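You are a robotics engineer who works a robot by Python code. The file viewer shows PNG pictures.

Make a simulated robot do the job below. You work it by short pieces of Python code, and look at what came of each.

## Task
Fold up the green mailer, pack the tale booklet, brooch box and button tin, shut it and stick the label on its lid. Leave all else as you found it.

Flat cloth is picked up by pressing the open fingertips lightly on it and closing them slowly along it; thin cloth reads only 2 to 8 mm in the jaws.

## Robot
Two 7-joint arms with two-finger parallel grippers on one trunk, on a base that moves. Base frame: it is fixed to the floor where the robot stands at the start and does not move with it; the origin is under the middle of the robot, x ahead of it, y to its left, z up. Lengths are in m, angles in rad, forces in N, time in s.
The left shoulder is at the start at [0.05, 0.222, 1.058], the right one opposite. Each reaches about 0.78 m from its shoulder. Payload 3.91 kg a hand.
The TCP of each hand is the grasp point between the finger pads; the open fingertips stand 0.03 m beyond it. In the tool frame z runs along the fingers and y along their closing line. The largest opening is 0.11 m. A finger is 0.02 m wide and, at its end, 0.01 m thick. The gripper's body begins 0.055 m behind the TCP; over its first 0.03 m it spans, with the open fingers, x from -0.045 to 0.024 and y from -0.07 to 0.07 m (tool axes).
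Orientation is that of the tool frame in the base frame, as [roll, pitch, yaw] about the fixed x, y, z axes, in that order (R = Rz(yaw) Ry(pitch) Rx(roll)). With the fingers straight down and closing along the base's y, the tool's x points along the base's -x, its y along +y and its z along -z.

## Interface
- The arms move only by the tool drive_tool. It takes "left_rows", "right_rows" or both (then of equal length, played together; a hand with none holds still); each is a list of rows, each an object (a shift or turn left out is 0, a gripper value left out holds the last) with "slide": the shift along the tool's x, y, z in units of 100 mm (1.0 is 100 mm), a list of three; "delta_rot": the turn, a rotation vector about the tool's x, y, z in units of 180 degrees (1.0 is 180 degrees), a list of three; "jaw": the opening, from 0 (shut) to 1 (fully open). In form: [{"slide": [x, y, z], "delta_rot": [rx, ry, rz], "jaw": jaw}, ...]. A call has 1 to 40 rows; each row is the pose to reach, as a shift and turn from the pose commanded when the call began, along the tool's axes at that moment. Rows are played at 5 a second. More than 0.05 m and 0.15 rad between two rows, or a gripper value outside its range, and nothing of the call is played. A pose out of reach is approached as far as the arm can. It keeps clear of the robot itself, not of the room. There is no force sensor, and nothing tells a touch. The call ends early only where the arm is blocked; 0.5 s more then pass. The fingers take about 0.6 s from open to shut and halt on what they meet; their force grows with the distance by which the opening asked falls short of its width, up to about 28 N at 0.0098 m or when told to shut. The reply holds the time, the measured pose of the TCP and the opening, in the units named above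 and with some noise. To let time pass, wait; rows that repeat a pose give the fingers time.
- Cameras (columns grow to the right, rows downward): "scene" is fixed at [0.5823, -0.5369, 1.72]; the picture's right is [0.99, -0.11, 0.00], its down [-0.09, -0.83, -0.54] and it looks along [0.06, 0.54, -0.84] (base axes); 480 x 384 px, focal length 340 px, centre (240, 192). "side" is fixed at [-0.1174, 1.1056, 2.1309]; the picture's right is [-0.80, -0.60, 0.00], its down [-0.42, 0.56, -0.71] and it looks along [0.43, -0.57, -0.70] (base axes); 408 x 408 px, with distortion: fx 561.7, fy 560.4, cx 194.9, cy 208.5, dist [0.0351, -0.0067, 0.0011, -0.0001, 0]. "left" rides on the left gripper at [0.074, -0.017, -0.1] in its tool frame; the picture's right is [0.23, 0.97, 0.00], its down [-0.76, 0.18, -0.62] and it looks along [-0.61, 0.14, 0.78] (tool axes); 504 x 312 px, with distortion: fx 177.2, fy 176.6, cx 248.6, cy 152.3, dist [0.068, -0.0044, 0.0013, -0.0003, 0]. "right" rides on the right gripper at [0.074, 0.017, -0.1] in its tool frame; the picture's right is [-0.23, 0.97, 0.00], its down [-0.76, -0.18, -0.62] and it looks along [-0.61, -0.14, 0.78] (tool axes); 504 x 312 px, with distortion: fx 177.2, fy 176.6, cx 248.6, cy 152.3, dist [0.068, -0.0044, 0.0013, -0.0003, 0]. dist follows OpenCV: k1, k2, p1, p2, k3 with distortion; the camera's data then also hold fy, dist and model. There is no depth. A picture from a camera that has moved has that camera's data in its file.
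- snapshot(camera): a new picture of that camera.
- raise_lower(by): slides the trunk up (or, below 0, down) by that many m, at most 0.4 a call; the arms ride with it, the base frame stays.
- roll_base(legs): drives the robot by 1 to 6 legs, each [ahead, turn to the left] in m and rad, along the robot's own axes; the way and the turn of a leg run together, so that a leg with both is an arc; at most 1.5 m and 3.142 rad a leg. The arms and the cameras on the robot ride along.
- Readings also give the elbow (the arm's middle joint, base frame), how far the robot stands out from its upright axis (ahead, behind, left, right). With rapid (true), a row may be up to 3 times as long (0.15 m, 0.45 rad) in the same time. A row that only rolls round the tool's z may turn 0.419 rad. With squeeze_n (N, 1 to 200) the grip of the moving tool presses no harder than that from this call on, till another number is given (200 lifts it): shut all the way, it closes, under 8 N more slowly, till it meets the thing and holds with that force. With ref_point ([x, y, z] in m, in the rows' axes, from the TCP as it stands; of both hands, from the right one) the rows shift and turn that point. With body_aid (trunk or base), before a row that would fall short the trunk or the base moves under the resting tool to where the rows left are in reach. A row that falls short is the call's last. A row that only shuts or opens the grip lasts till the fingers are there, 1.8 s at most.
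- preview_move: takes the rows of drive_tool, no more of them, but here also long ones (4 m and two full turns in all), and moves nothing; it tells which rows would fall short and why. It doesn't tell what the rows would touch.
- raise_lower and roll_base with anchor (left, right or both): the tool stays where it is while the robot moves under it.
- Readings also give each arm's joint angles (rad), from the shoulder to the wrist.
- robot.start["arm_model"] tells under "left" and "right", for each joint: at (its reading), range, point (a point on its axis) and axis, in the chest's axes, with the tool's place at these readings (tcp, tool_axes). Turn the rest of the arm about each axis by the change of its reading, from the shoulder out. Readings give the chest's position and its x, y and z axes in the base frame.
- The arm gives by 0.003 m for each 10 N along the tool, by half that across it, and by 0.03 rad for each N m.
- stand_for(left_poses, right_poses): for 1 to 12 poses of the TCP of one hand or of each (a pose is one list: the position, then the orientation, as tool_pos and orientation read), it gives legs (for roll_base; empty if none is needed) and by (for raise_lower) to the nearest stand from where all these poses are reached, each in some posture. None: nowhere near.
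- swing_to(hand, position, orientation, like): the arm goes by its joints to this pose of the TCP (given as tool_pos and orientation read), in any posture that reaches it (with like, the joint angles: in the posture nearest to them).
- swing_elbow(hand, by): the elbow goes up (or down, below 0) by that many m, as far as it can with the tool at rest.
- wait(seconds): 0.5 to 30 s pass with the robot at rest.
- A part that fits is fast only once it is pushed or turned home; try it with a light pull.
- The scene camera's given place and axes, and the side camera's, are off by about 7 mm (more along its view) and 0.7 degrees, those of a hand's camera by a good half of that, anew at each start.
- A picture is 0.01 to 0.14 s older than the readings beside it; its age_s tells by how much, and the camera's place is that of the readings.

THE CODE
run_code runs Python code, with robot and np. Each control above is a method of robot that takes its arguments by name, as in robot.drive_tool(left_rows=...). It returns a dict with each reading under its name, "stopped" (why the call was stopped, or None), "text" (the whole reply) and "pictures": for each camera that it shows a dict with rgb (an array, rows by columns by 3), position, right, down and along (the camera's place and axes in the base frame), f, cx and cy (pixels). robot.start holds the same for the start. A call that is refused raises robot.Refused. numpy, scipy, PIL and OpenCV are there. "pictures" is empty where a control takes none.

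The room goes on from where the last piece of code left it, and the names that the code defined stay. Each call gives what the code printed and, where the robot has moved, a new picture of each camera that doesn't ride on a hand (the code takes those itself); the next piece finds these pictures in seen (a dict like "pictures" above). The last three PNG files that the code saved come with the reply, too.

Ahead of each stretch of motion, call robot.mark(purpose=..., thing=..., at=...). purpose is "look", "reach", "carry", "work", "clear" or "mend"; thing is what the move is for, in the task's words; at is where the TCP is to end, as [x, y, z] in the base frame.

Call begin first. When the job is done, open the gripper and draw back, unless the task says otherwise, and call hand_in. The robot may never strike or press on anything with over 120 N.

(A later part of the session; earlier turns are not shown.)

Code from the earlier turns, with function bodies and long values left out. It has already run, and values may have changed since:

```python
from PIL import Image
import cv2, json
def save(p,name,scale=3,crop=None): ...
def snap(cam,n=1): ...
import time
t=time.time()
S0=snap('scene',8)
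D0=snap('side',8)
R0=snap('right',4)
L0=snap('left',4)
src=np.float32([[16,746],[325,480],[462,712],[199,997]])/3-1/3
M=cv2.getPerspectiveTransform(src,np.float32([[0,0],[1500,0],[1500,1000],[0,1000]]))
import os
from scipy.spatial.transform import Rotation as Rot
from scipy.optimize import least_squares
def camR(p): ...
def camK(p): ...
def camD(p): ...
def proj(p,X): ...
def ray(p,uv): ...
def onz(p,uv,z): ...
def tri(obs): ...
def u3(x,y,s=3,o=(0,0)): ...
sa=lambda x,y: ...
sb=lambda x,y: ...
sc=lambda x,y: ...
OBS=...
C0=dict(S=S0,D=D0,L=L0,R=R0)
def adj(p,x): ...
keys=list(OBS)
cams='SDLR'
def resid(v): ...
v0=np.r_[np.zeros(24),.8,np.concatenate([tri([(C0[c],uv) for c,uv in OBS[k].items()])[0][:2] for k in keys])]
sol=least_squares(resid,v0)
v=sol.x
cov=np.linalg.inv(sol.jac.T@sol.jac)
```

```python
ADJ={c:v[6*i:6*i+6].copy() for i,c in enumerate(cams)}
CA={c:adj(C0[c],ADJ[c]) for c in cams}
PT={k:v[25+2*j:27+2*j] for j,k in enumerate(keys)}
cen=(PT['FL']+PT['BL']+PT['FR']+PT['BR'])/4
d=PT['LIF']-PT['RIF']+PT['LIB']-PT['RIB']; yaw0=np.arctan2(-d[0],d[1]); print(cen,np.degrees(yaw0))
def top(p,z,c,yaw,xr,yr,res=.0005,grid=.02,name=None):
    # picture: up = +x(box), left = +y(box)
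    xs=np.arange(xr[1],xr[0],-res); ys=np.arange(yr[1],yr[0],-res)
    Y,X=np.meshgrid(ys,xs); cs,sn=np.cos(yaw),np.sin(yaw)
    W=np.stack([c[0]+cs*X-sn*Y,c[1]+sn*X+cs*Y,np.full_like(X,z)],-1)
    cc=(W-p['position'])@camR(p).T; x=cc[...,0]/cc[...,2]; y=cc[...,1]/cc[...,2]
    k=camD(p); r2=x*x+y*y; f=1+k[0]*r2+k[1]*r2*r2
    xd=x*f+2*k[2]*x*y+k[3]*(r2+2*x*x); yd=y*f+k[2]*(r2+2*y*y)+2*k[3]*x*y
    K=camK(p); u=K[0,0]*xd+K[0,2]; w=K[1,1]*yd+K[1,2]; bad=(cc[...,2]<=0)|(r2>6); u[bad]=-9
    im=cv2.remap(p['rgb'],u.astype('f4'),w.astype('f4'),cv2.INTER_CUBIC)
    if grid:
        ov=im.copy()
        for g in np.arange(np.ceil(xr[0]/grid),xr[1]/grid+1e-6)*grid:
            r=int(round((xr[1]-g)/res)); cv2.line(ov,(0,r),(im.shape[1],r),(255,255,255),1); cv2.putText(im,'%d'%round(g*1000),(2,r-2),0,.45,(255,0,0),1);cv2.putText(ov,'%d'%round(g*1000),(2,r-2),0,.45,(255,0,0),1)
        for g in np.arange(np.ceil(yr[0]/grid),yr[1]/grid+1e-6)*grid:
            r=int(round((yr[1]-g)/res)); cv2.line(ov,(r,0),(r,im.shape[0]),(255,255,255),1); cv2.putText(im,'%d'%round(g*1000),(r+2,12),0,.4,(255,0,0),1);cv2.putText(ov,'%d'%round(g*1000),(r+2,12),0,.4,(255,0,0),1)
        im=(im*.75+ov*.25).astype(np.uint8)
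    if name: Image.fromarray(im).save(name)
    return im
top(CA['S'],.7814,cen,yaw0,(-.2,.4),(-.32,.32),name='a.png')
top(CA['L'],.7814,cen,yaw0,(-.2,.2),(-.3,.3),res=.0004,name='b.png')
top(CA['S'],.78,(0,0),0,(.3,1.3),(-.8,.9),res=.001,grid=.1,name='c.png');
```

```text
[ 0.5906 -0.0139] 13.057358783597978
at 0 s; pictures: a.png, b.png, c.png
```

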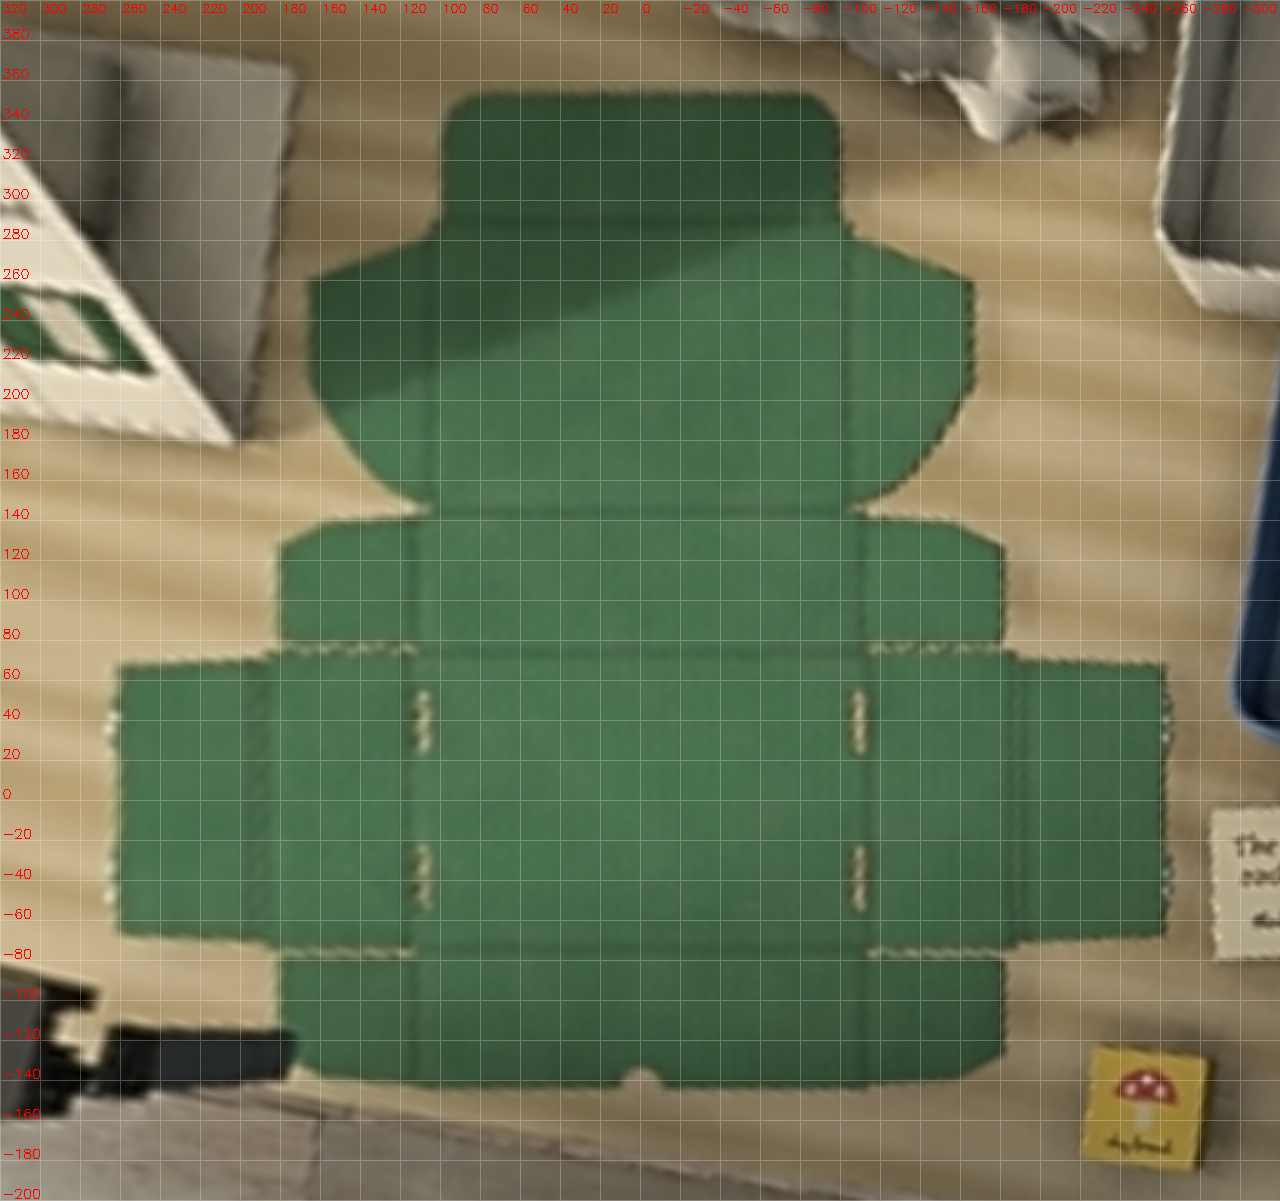

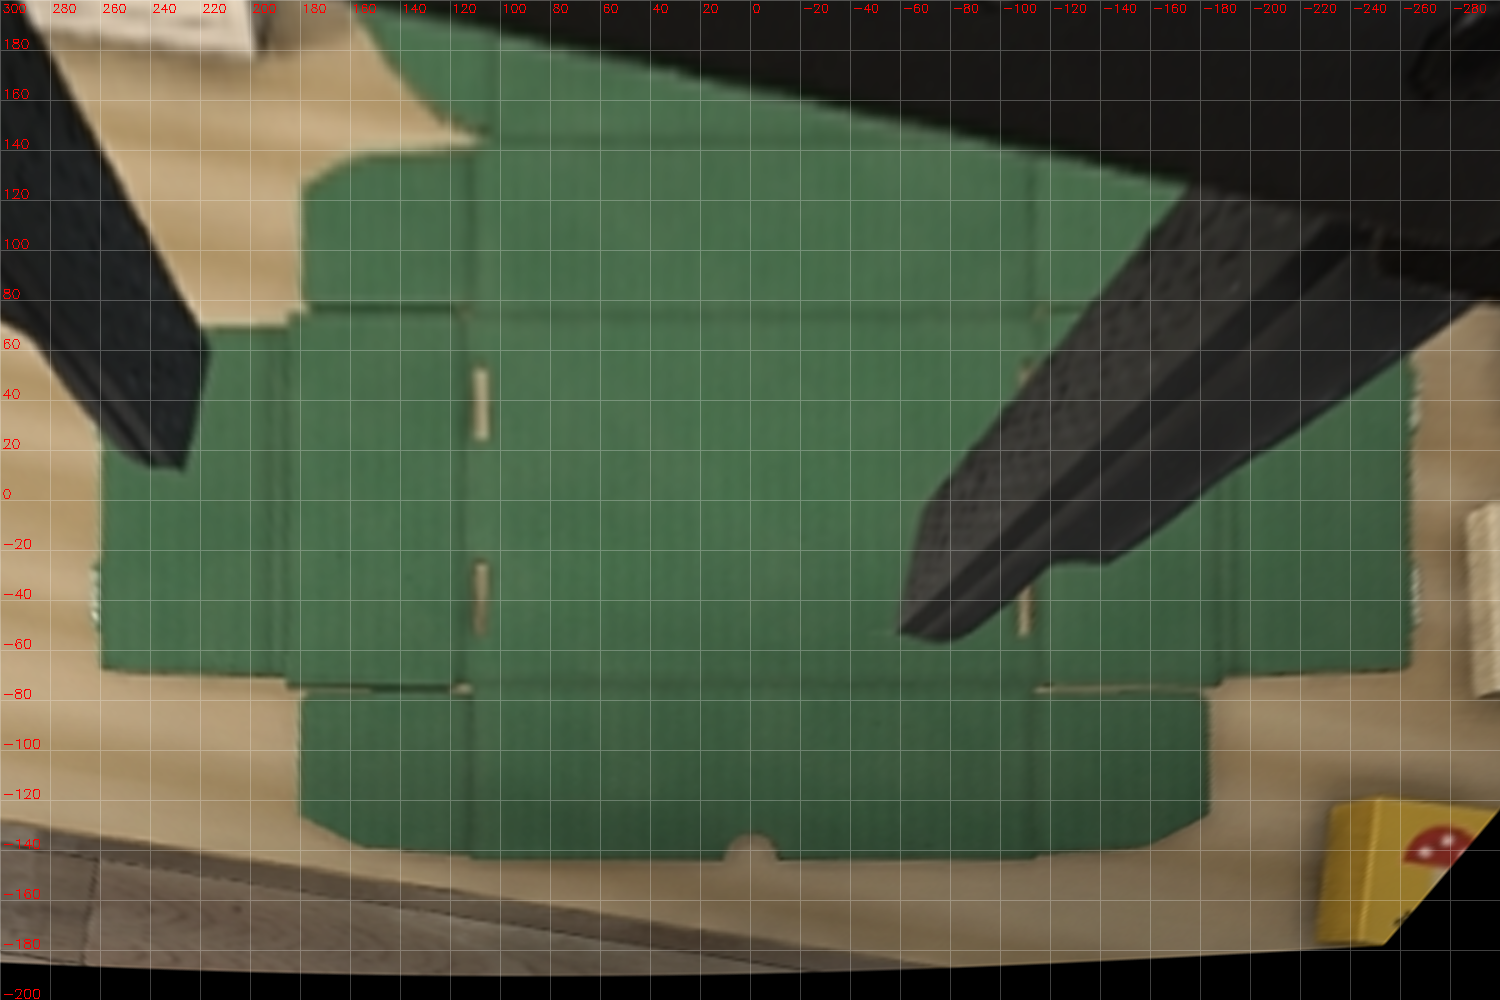

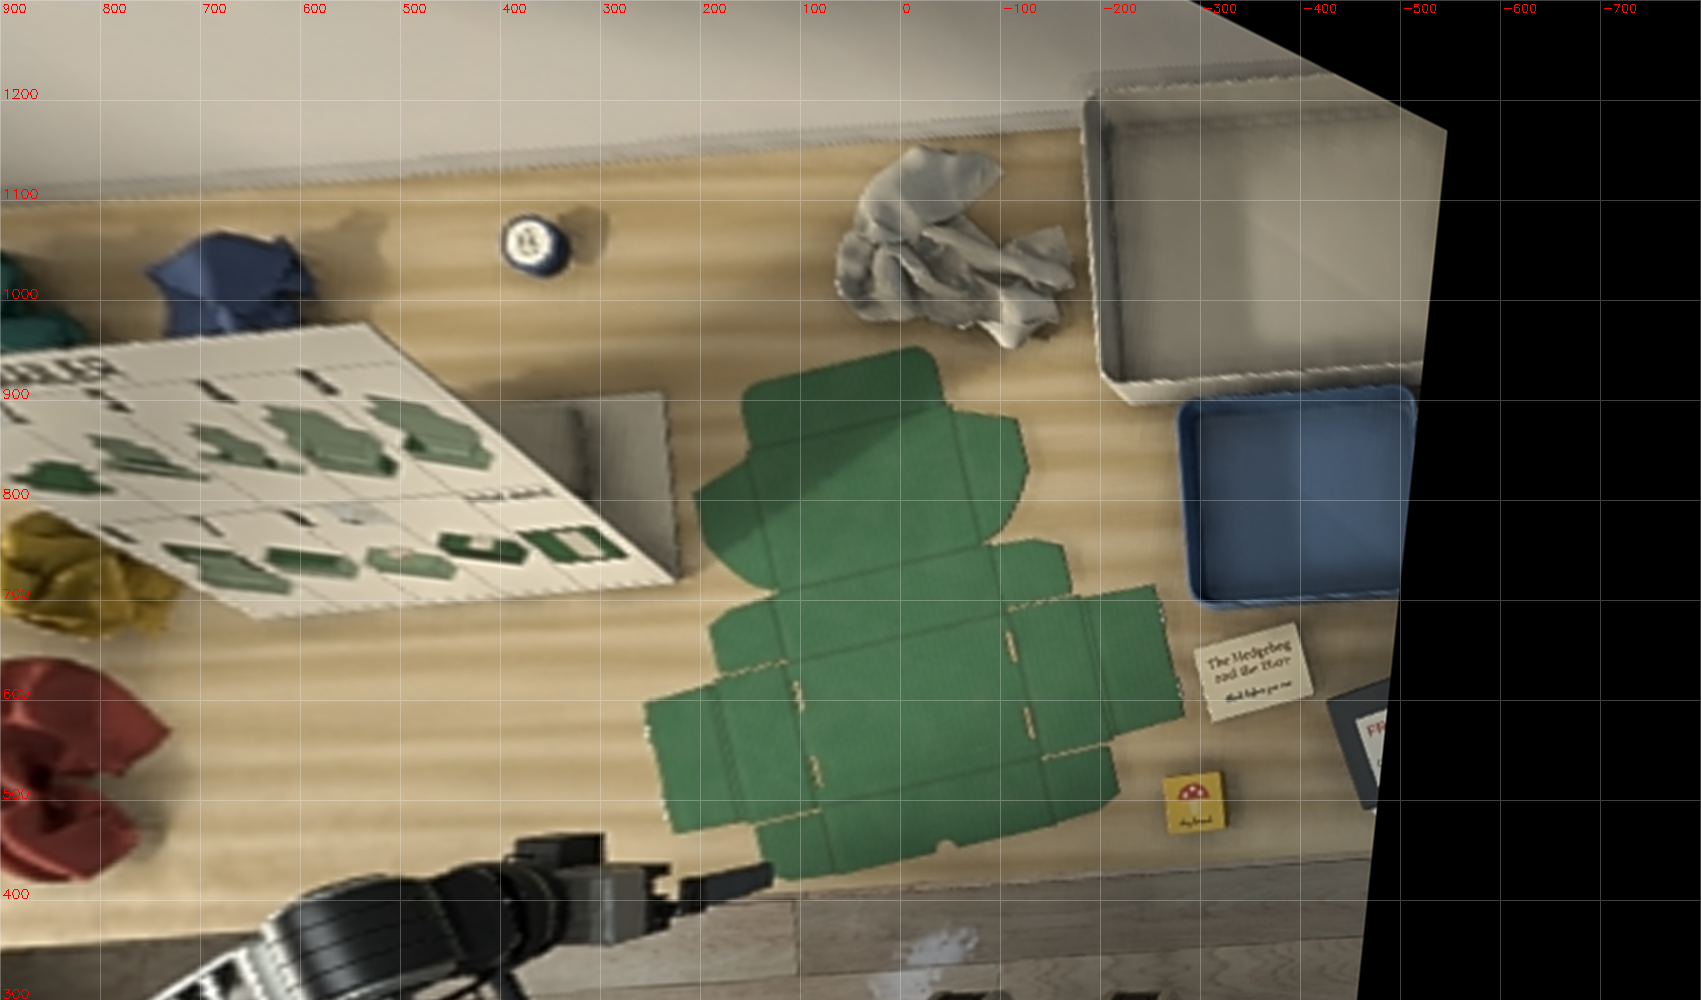

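```python
save(S0,'a.png',14,(305,90,375,145))
save(D0,'b.png',11,(265,100,385,200))
save(S0,'c.png',7,(0,170,200,384))
print(tri([(CA['S'],u3(1011,349)),(CA['D'],u3(146,640))]))
# card corners
for s,d in [((822,37),(16,746)),((925,266),(325,480)),((766,457),(462,712)),((702,230),(199,997))]:
    print('card',tri([(CA['S'],u3(*s)),(CA['D'],u3(*d))]))
print('holder',tri([(CA['S'],u3(722,1069)),(CA['D'],u3(876,398))]))
print('holder',tri([(CA['S'],u3(594,1135)),(CA['D'],u3(966,408))]))
```

```text
(array([1.0517, 0.3559, 0.7961]), [array([ 0.7, -0.5]), array([0.8, 0.6])])
card (array([0.832 , 0.6464, 1.0435]), [array([ 0., -0.]), array([0., 0.])])
card (array([0.8672, 0.2334, 1.0426]), [array([-0.6,  0.5]), array([-0.6, -0.5])])
card (array([0.7183, 0.2202, 0.7836]), [array([-0.4,  0.3]), array([-0.5, -0.3])])
card (array([0.683 , 0.6357, 0.7837]), [array([ 0., -0.]), array([0., 0.])])
holder (array([ 0.5983, -0.4362,  0.8564]), [array([-0.,  0.]), array([-0., -0.])])
holder (array([ 0.4979, -0.4723,  0.8656]), [array([-0.7,  0.5]), array([-0.5, -0. ])])
at 0 s; pictures: a.png, b.png, c.png
```

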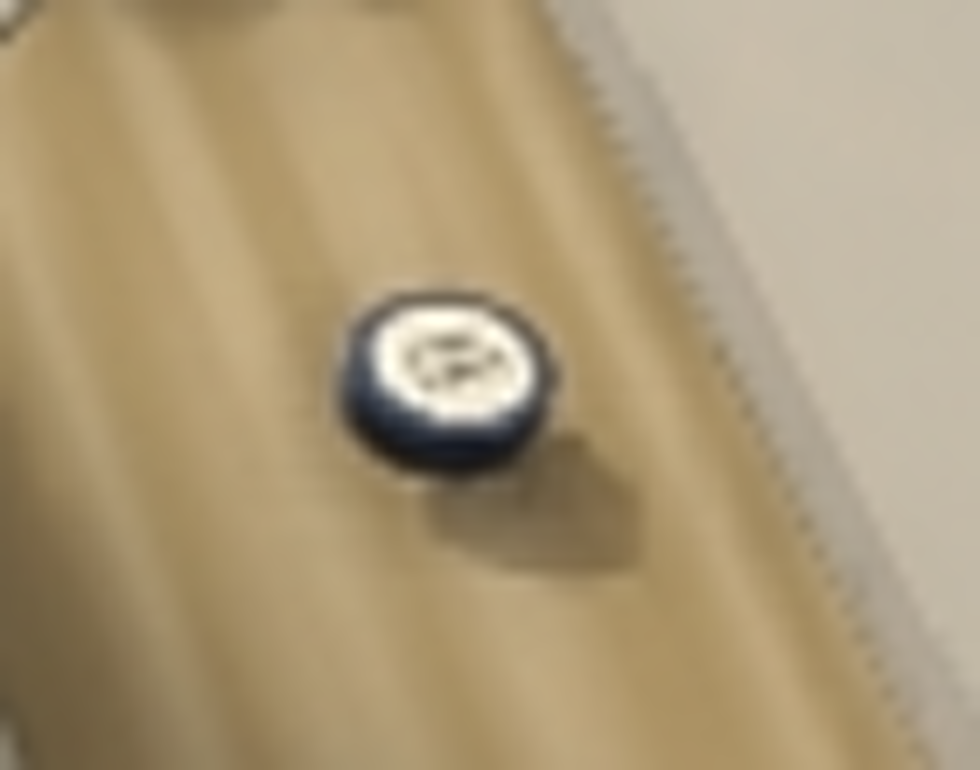

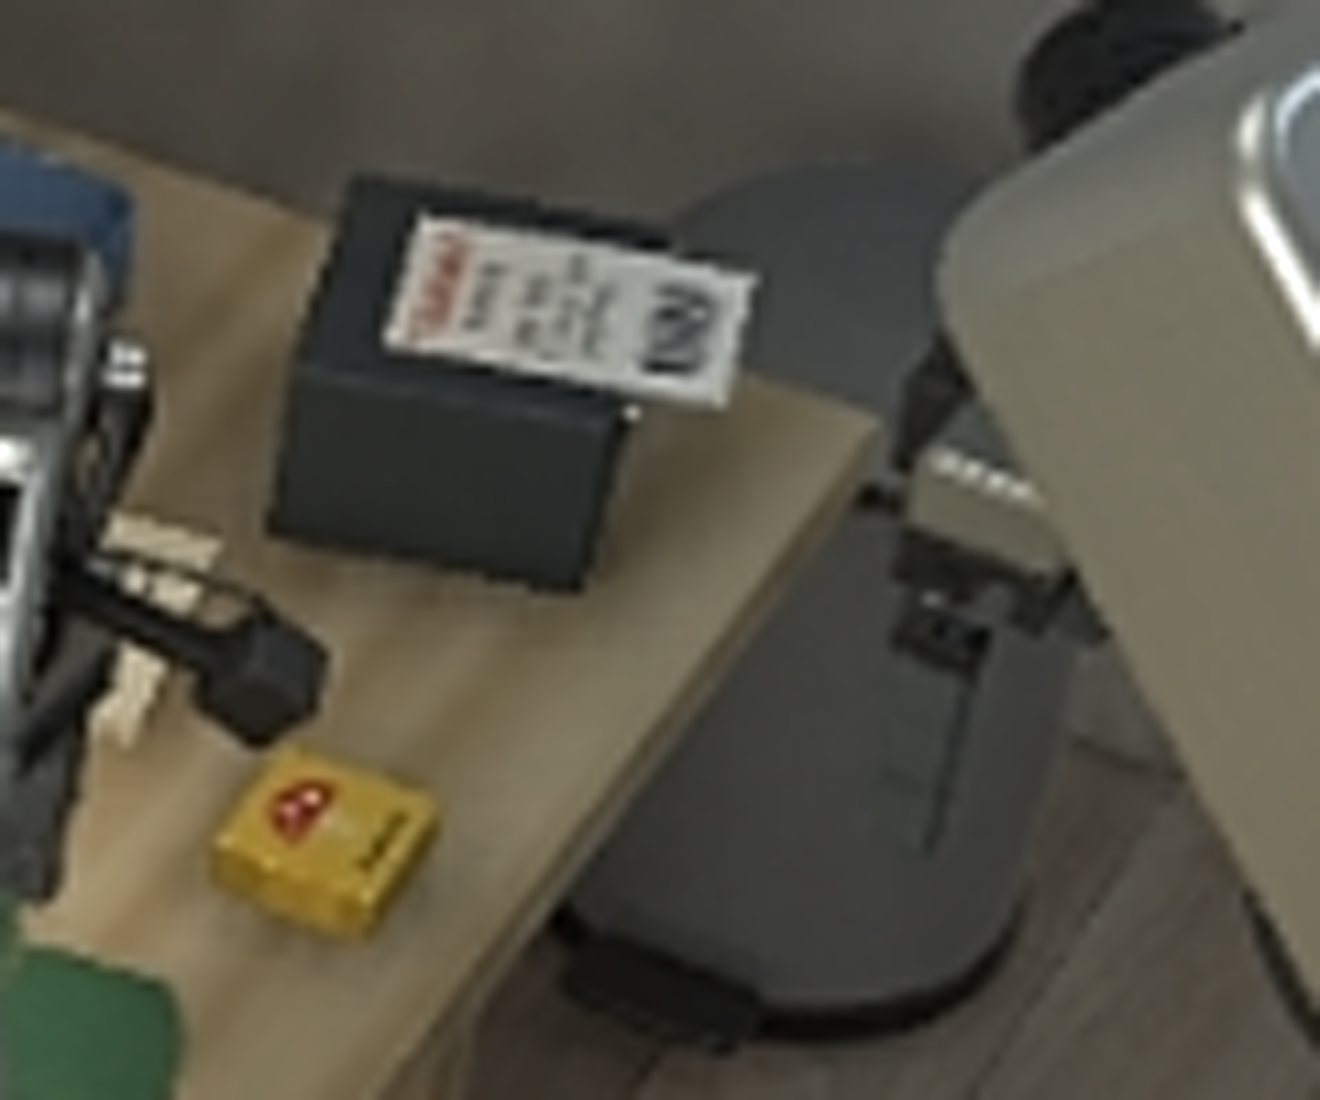

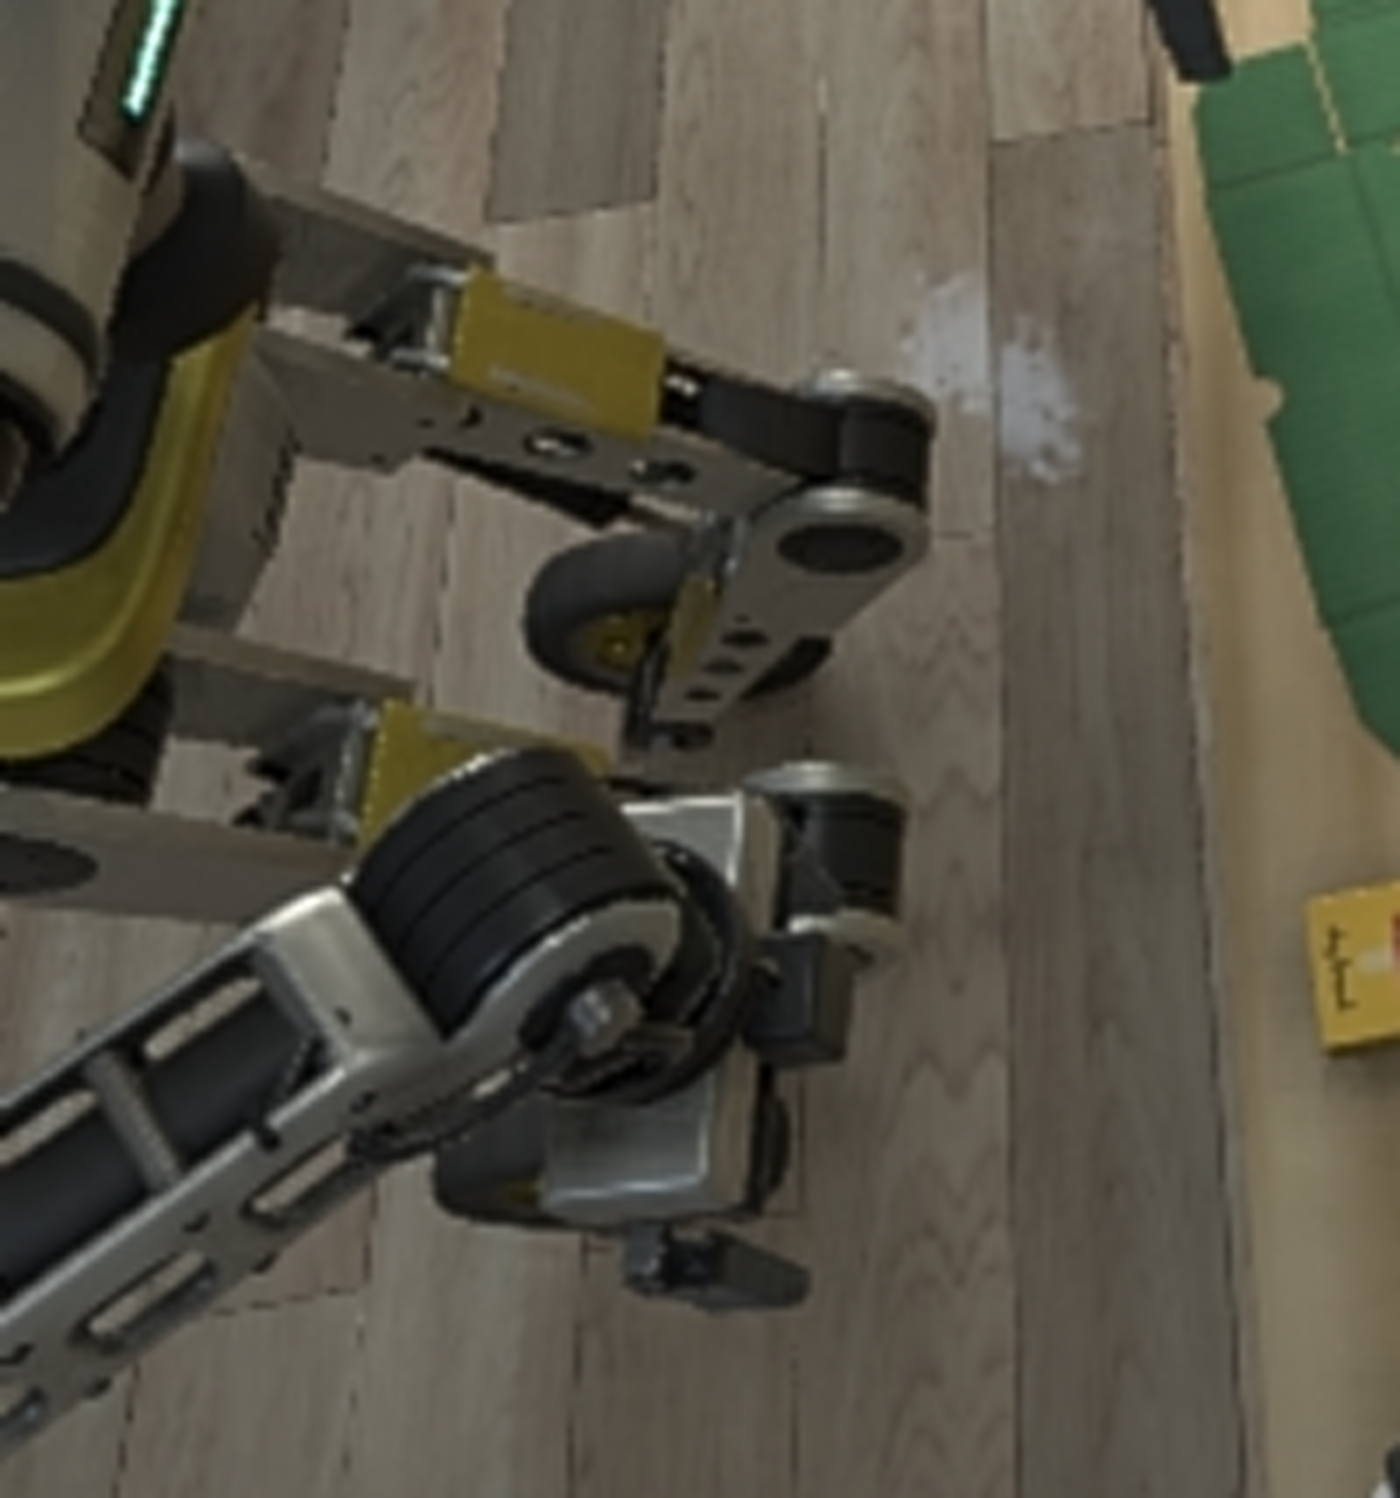

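```python
AM=robot.start['arm_model']
def rv(a,t):
    K=np.array([[0,-a[2],a[1]],[a[2],0,-a[0]],[-a[1],a[0],0]]); return np.eye(3)+np.sin(t)*K+(1-np.cos(t))*K@K
ARM={}
for h in('left','right'):
    m=AM[h]; ax=np.array(m['axis']); ax/=np.linalg.norm(ax,axis=1)[:,None]
    T=np.array(m['tool_axes']).T; u_,_,v_=np.linalg.svd(T)
    ARM[h]=dict(at=np.array(m['at']),pt=np.array(m['point']),ax=ax,tcp=np.array(m['tcp']),R=u_@v_,rng=np.array(m['range']))
def fk(h,q):
    m=ARM[h]; R=np.eye(3); t=np.zeros(3); P=[];A=[]
    for i in range(7):
        P.append(R@m['pt'][i]+t); A.append(R@m['ax'][i])
        Ri=rv(m['ax'][i],q[i]-m['at'][i]); t=t+R@(m['pt'][i]-Ri@m['pt'][i]); R=R@Ri
    return R@m['tcp']+t,R@m['R'],np.array(P),np.array(A)
for h in ARM:
    p=ARM[h]['pt']; print(np.linalg.norm(p[3]-p[1]),np.linalg.norm(p[5]-p[3]),np.linalg.norm(ARM[h]['tcp']-p[5]))
    print(fk(h,np.zeros(7)))
print('knee L',tri([(CA['S'],u3(865,385,7,(0,170))),(CA['D'],u3(1005,968))]))
print('knee L2',tri([(CA['S'],u3(835,545,7,(0,170))),(CA['D'],u3(1040,915))]))
print('knee',tri([(CA['S'],u3(865,385,7,(0,170))),(CA['D'],u3(910,1115))]))
print('table edge',onz(CA['S'],[u3(470,102),u3(503,560),u3(535,1140)],.78), onz(CA['D'],[u3(1033,412),u3(445,1220),u3(720,308)],.78))
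for o in ([3.14,0,3.14],[3.14,0.7,3.14],[3.14,1.2,3.14],[3.14,1.2,3.14+.6]):
    R=Rot.from_euler('xyz',o).as_matrix(); print(R[:,2])
    print(robot.stand_for(right_poses=[[1.05,.356,.81]+o])['text'])
    print(robot.stand_for(left_poses=[[1.05,.356,.81]+o])['text'])
```

```text
0.2983345269994742 0.2886866986890806 0.19000002631578766
(array([ 0.0501,  0.2223, -0.7757]), array([[-1.    , -0.0001,  0.0001],
       [-0.0001,  1.    , -0.    ],
       [-0.0001, -0.    , -1.    ]]), array([[ 0.05  ,  0.1578,  0.    ],
       [ 0.05  ,  0.2222,  0.    ],
       [ 0.05  ,  0.2222, -0.0893],
       [ 0.07  ,  0.2223, -0.2977],
       [ 0.05  ,  0.2222, -0.3898],
       [ 0.05  ,  0.2222, -0.5857],
       [ 0.05  ,  0.2223, -0.6407]]), array([[ 0.    , -1.    ,  0.    ],
       [ 1.    ,  0.    , -0.0001],
       [ 0.0001,  0.    ,  1.    ],
       [ 0.0001, -1.    ,  0.    ],
       [-0.    ,  0.0001,  1.    ],
       [ 0.0001, -1.    ,  0.    ],
       [-0.0001,  0.    ,  1.    ]]))
0.2983039724844441 0.28868325202546824 0.19000002631578766
(array([ 0.0502, -0.2222, -0.7756]), array([[-1.    ,  0.    ,  0.0002],
       [ 0.    ,  1.    , -0.    ],
       [-0.0002, -0.    , -1.    ]]), array([[ 0.05  , -0.1578,  0.    ],
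       [ 0.05  , -0.2222,  0.    ],
       [ 0.0501, -0.2221, -0.0894],
       [ 0.0701, -0.2222, -0.2976],
       [ 0.0501, -0.2221, -0.3898],
       [ 0.0502, -0.2222, -0.5856],
       [ 0.0502, -0.2222, -0.6406]]), array([[ 0.    , -1.    ,  0.    ],
       [-1.    ,  0.    , -0.0001],
       [ 0.0001,  0.0001, -1.    ],
       [ 0.0001, -1.    , -0.    ],
       [ 0.0002,  0.    , -1.    ],
       [ 0.0001, -1.    ,  0.    ],
       [ 0.0002, -0.    , -1.    ]]))
knee L (array([0.176 , 0.0588, 0.6085]), [array([-12.8,   4.6]), array([-15.1,  -2.6])])
knee L2 (array([ 0.1721, -0.0281,  0.6053]), [array([-11.9,   4.5]), array([-13.1,  -1.8])])
knee (array([0.1619, 0.1601, 0.4467]), [array([-1.5,  0.6]), array([-2. , -0.3])])
table edge [[ 0.3505  0.9803  0.78  ]
 [ 0.4114  0.108   0.78  ]
 [ 0.4434 -0.4632  0.78  ]] [[ 0.4649 -0.624   0.78  ]
 [ 0.3645  0.6618  0.78  ]
 [ 0.9169 -0.5764  0.78  ]]
[ 0.      0.0016 -1.    ]
legs: None
by: None
legs: None
by: None
[ 0.6442  0.0006 -0.7648]
legs: [[0.0, 1.03], [0.4373, 0.0], [0.0, 0.017]]
by: -0.2
legs: [[0.0, 0.785], [0.3182, 0.0], [0.0, -1.833]]
by: -0.2
[ 0.932   0.0001 -0.3624]
legs: [[0.0, 0.785], [0.3182, 0.0], [0.0, 0.262]]
by: -0.2
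legs: [[0.0, 0.588], [0.2704, 0.0], [0.0, -1.635]]
by: -0.2
[ 0.7692  0.5264 -0.3624]
legs: [[0.0, 0.785], [0.3182, 0.0], [0.0, 0.262]]
by: -0.2
legs: [[0.0, 0.588], [0.2704, 0.0], [0.0, -1.635]]
by: -0.2
at 0 s; pictures: scene, side
```

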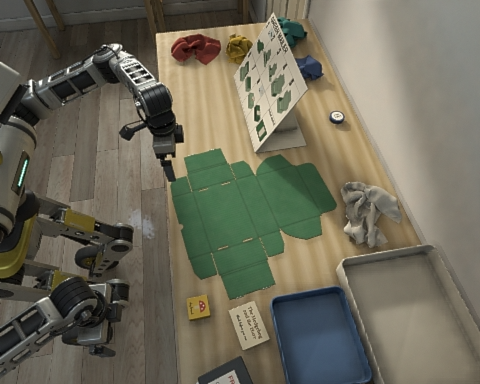

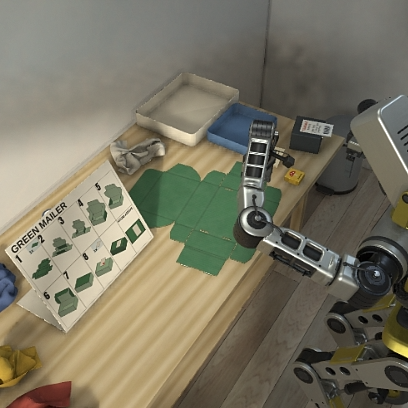

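```python
def rpy(o): return Rot.from_euler('xyz',o).as_matrix()
def drawbox(im,p,T,R,lo,hi,s,o,col=(255,0,0)):
    import itertools
    V=np.array(list(itertools.product(*zip(lo,hi)))); uv=proj(p,T+V@R.T); uv=(uv-o+.5)*s-.5
    for i in range(8):
        for j in range(i):
            if bin(i^j).count('1')==1: cv2.line(im,tuple(np.int32(uv[i])),tuple(np.int32(uv[j])),col,1,cv2.LINE_AA)
st=robot.start
def fing(p,h,crop,s,name):
    im=p['rgb'][crop[1]:crop[3],crop[0]:crop[2]]
    im=(255*(im/255.)**.55).astype(np.uint8)
    im=cv2.resize(im,None,fx=s,fy=s,interpolation=cv2.INTER_CUBIC)
    T=np.array(st[h+'_tool_pos']);R=rpy(st[h+'_orientation'])
    drawbox(im,p,T,R,(-.01,.055,-.01),(.01,.065,.03),s,crop[:2]); drawbox(im,p,T,R,(-.01,-.065,-.01),(.01,-.055,.03),s,crop[:2])
    Image.fromarray(im).save(name)
fing(L0,'left',(30,80,400,220),4,'a.png'); fing(R0,'right',(100,90,440,230),4,'b.png')
im=(255*(S0['rgb'][70:200,105:205]/255.)**.6).astype(np.uint8); im=cv2.resize(im,None,fx=10,fy=10,interpolation=cv2.INTER_CUBIC)
T=np.array(st['left_tool_pos']);R=rpy(st['left_orientation'])
for lo,hi in [((-.01,.055,-.055),(.01,.065,.03)),((-.01,-.065,-.055),(.01,-.055,.03)),((-.045,-.07,-.085),(.024,.07,-.055)),((.06,-.032,-.115),(.09,-.002,-.085))]:
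    drawbox(im,CA['S'],T,R,lo,hi,10,(105,70))
Image.fromarray(im).save('c.png')
```

```text
at 0 s; pictures: a.png, b.png, c.png
```

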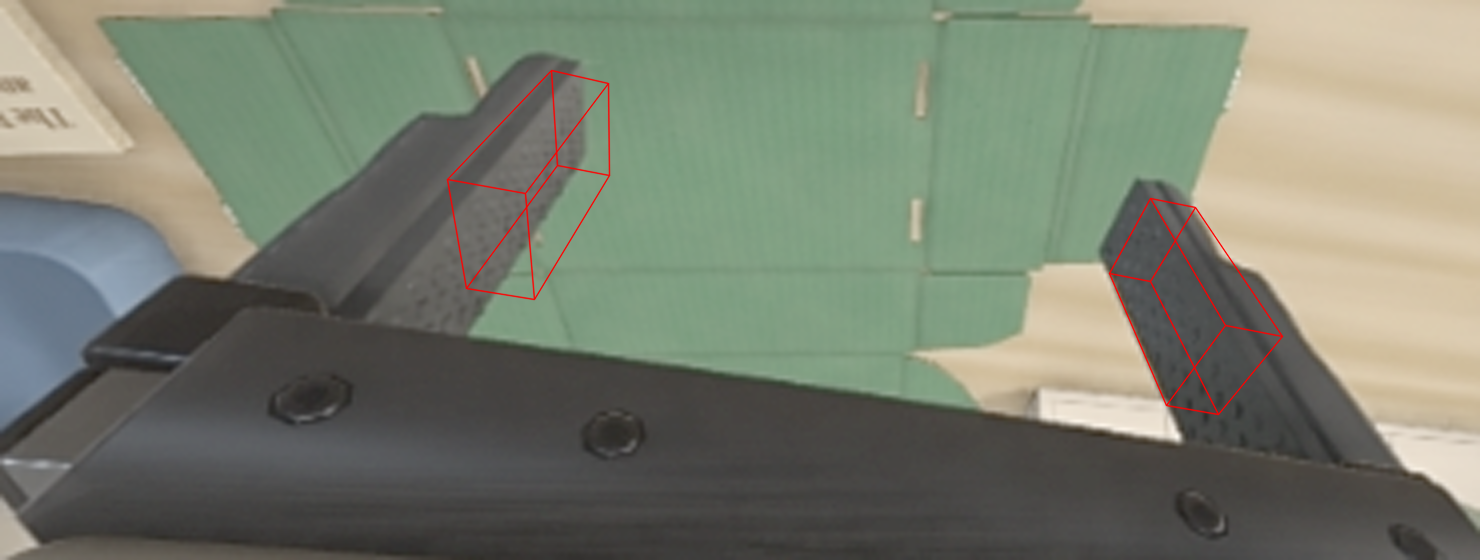

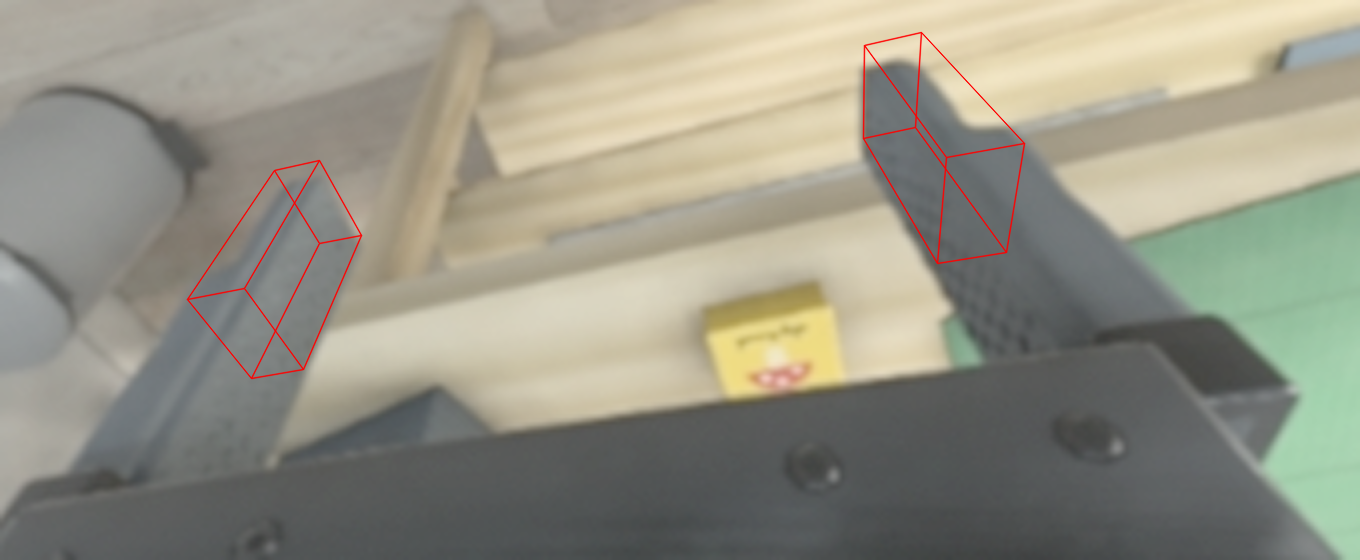

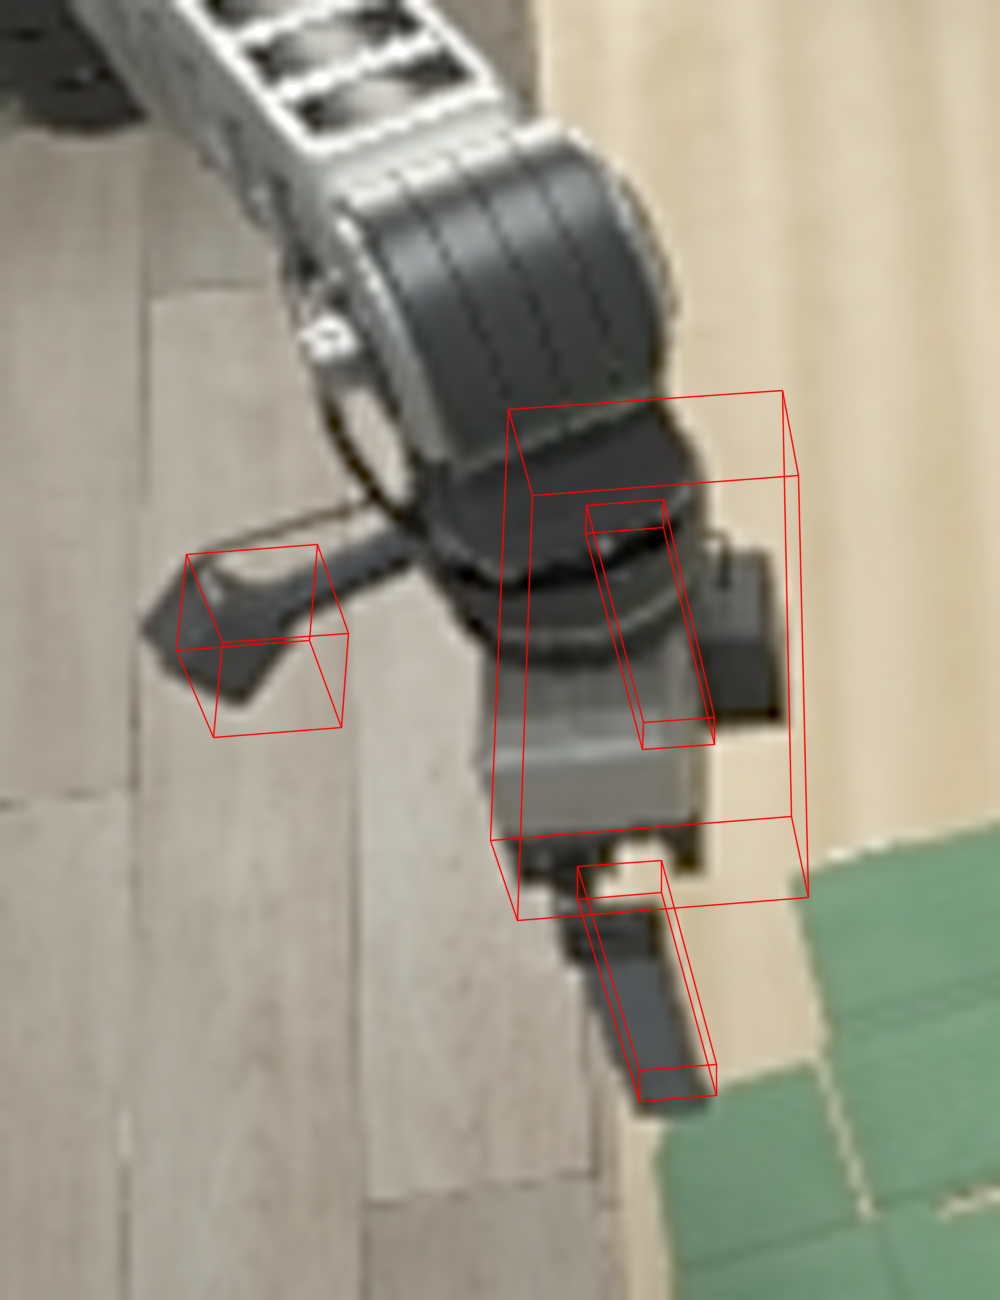

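```python
def gam(p,g=.6):
    q=dict(p); q['rgb']=(255*(p['rgb']/255.)**g).astype(np.uint8); return q
save(gam(D0),'a.png',7,(270,220,408,408))
save(gam(S0,.8),'b.png',10,(225,70,345,170))
save(gam(S0),'c.png',6,(0,60,170,330))
```

```text
at 0 s; pictures: a.png, b.png, c.png
```

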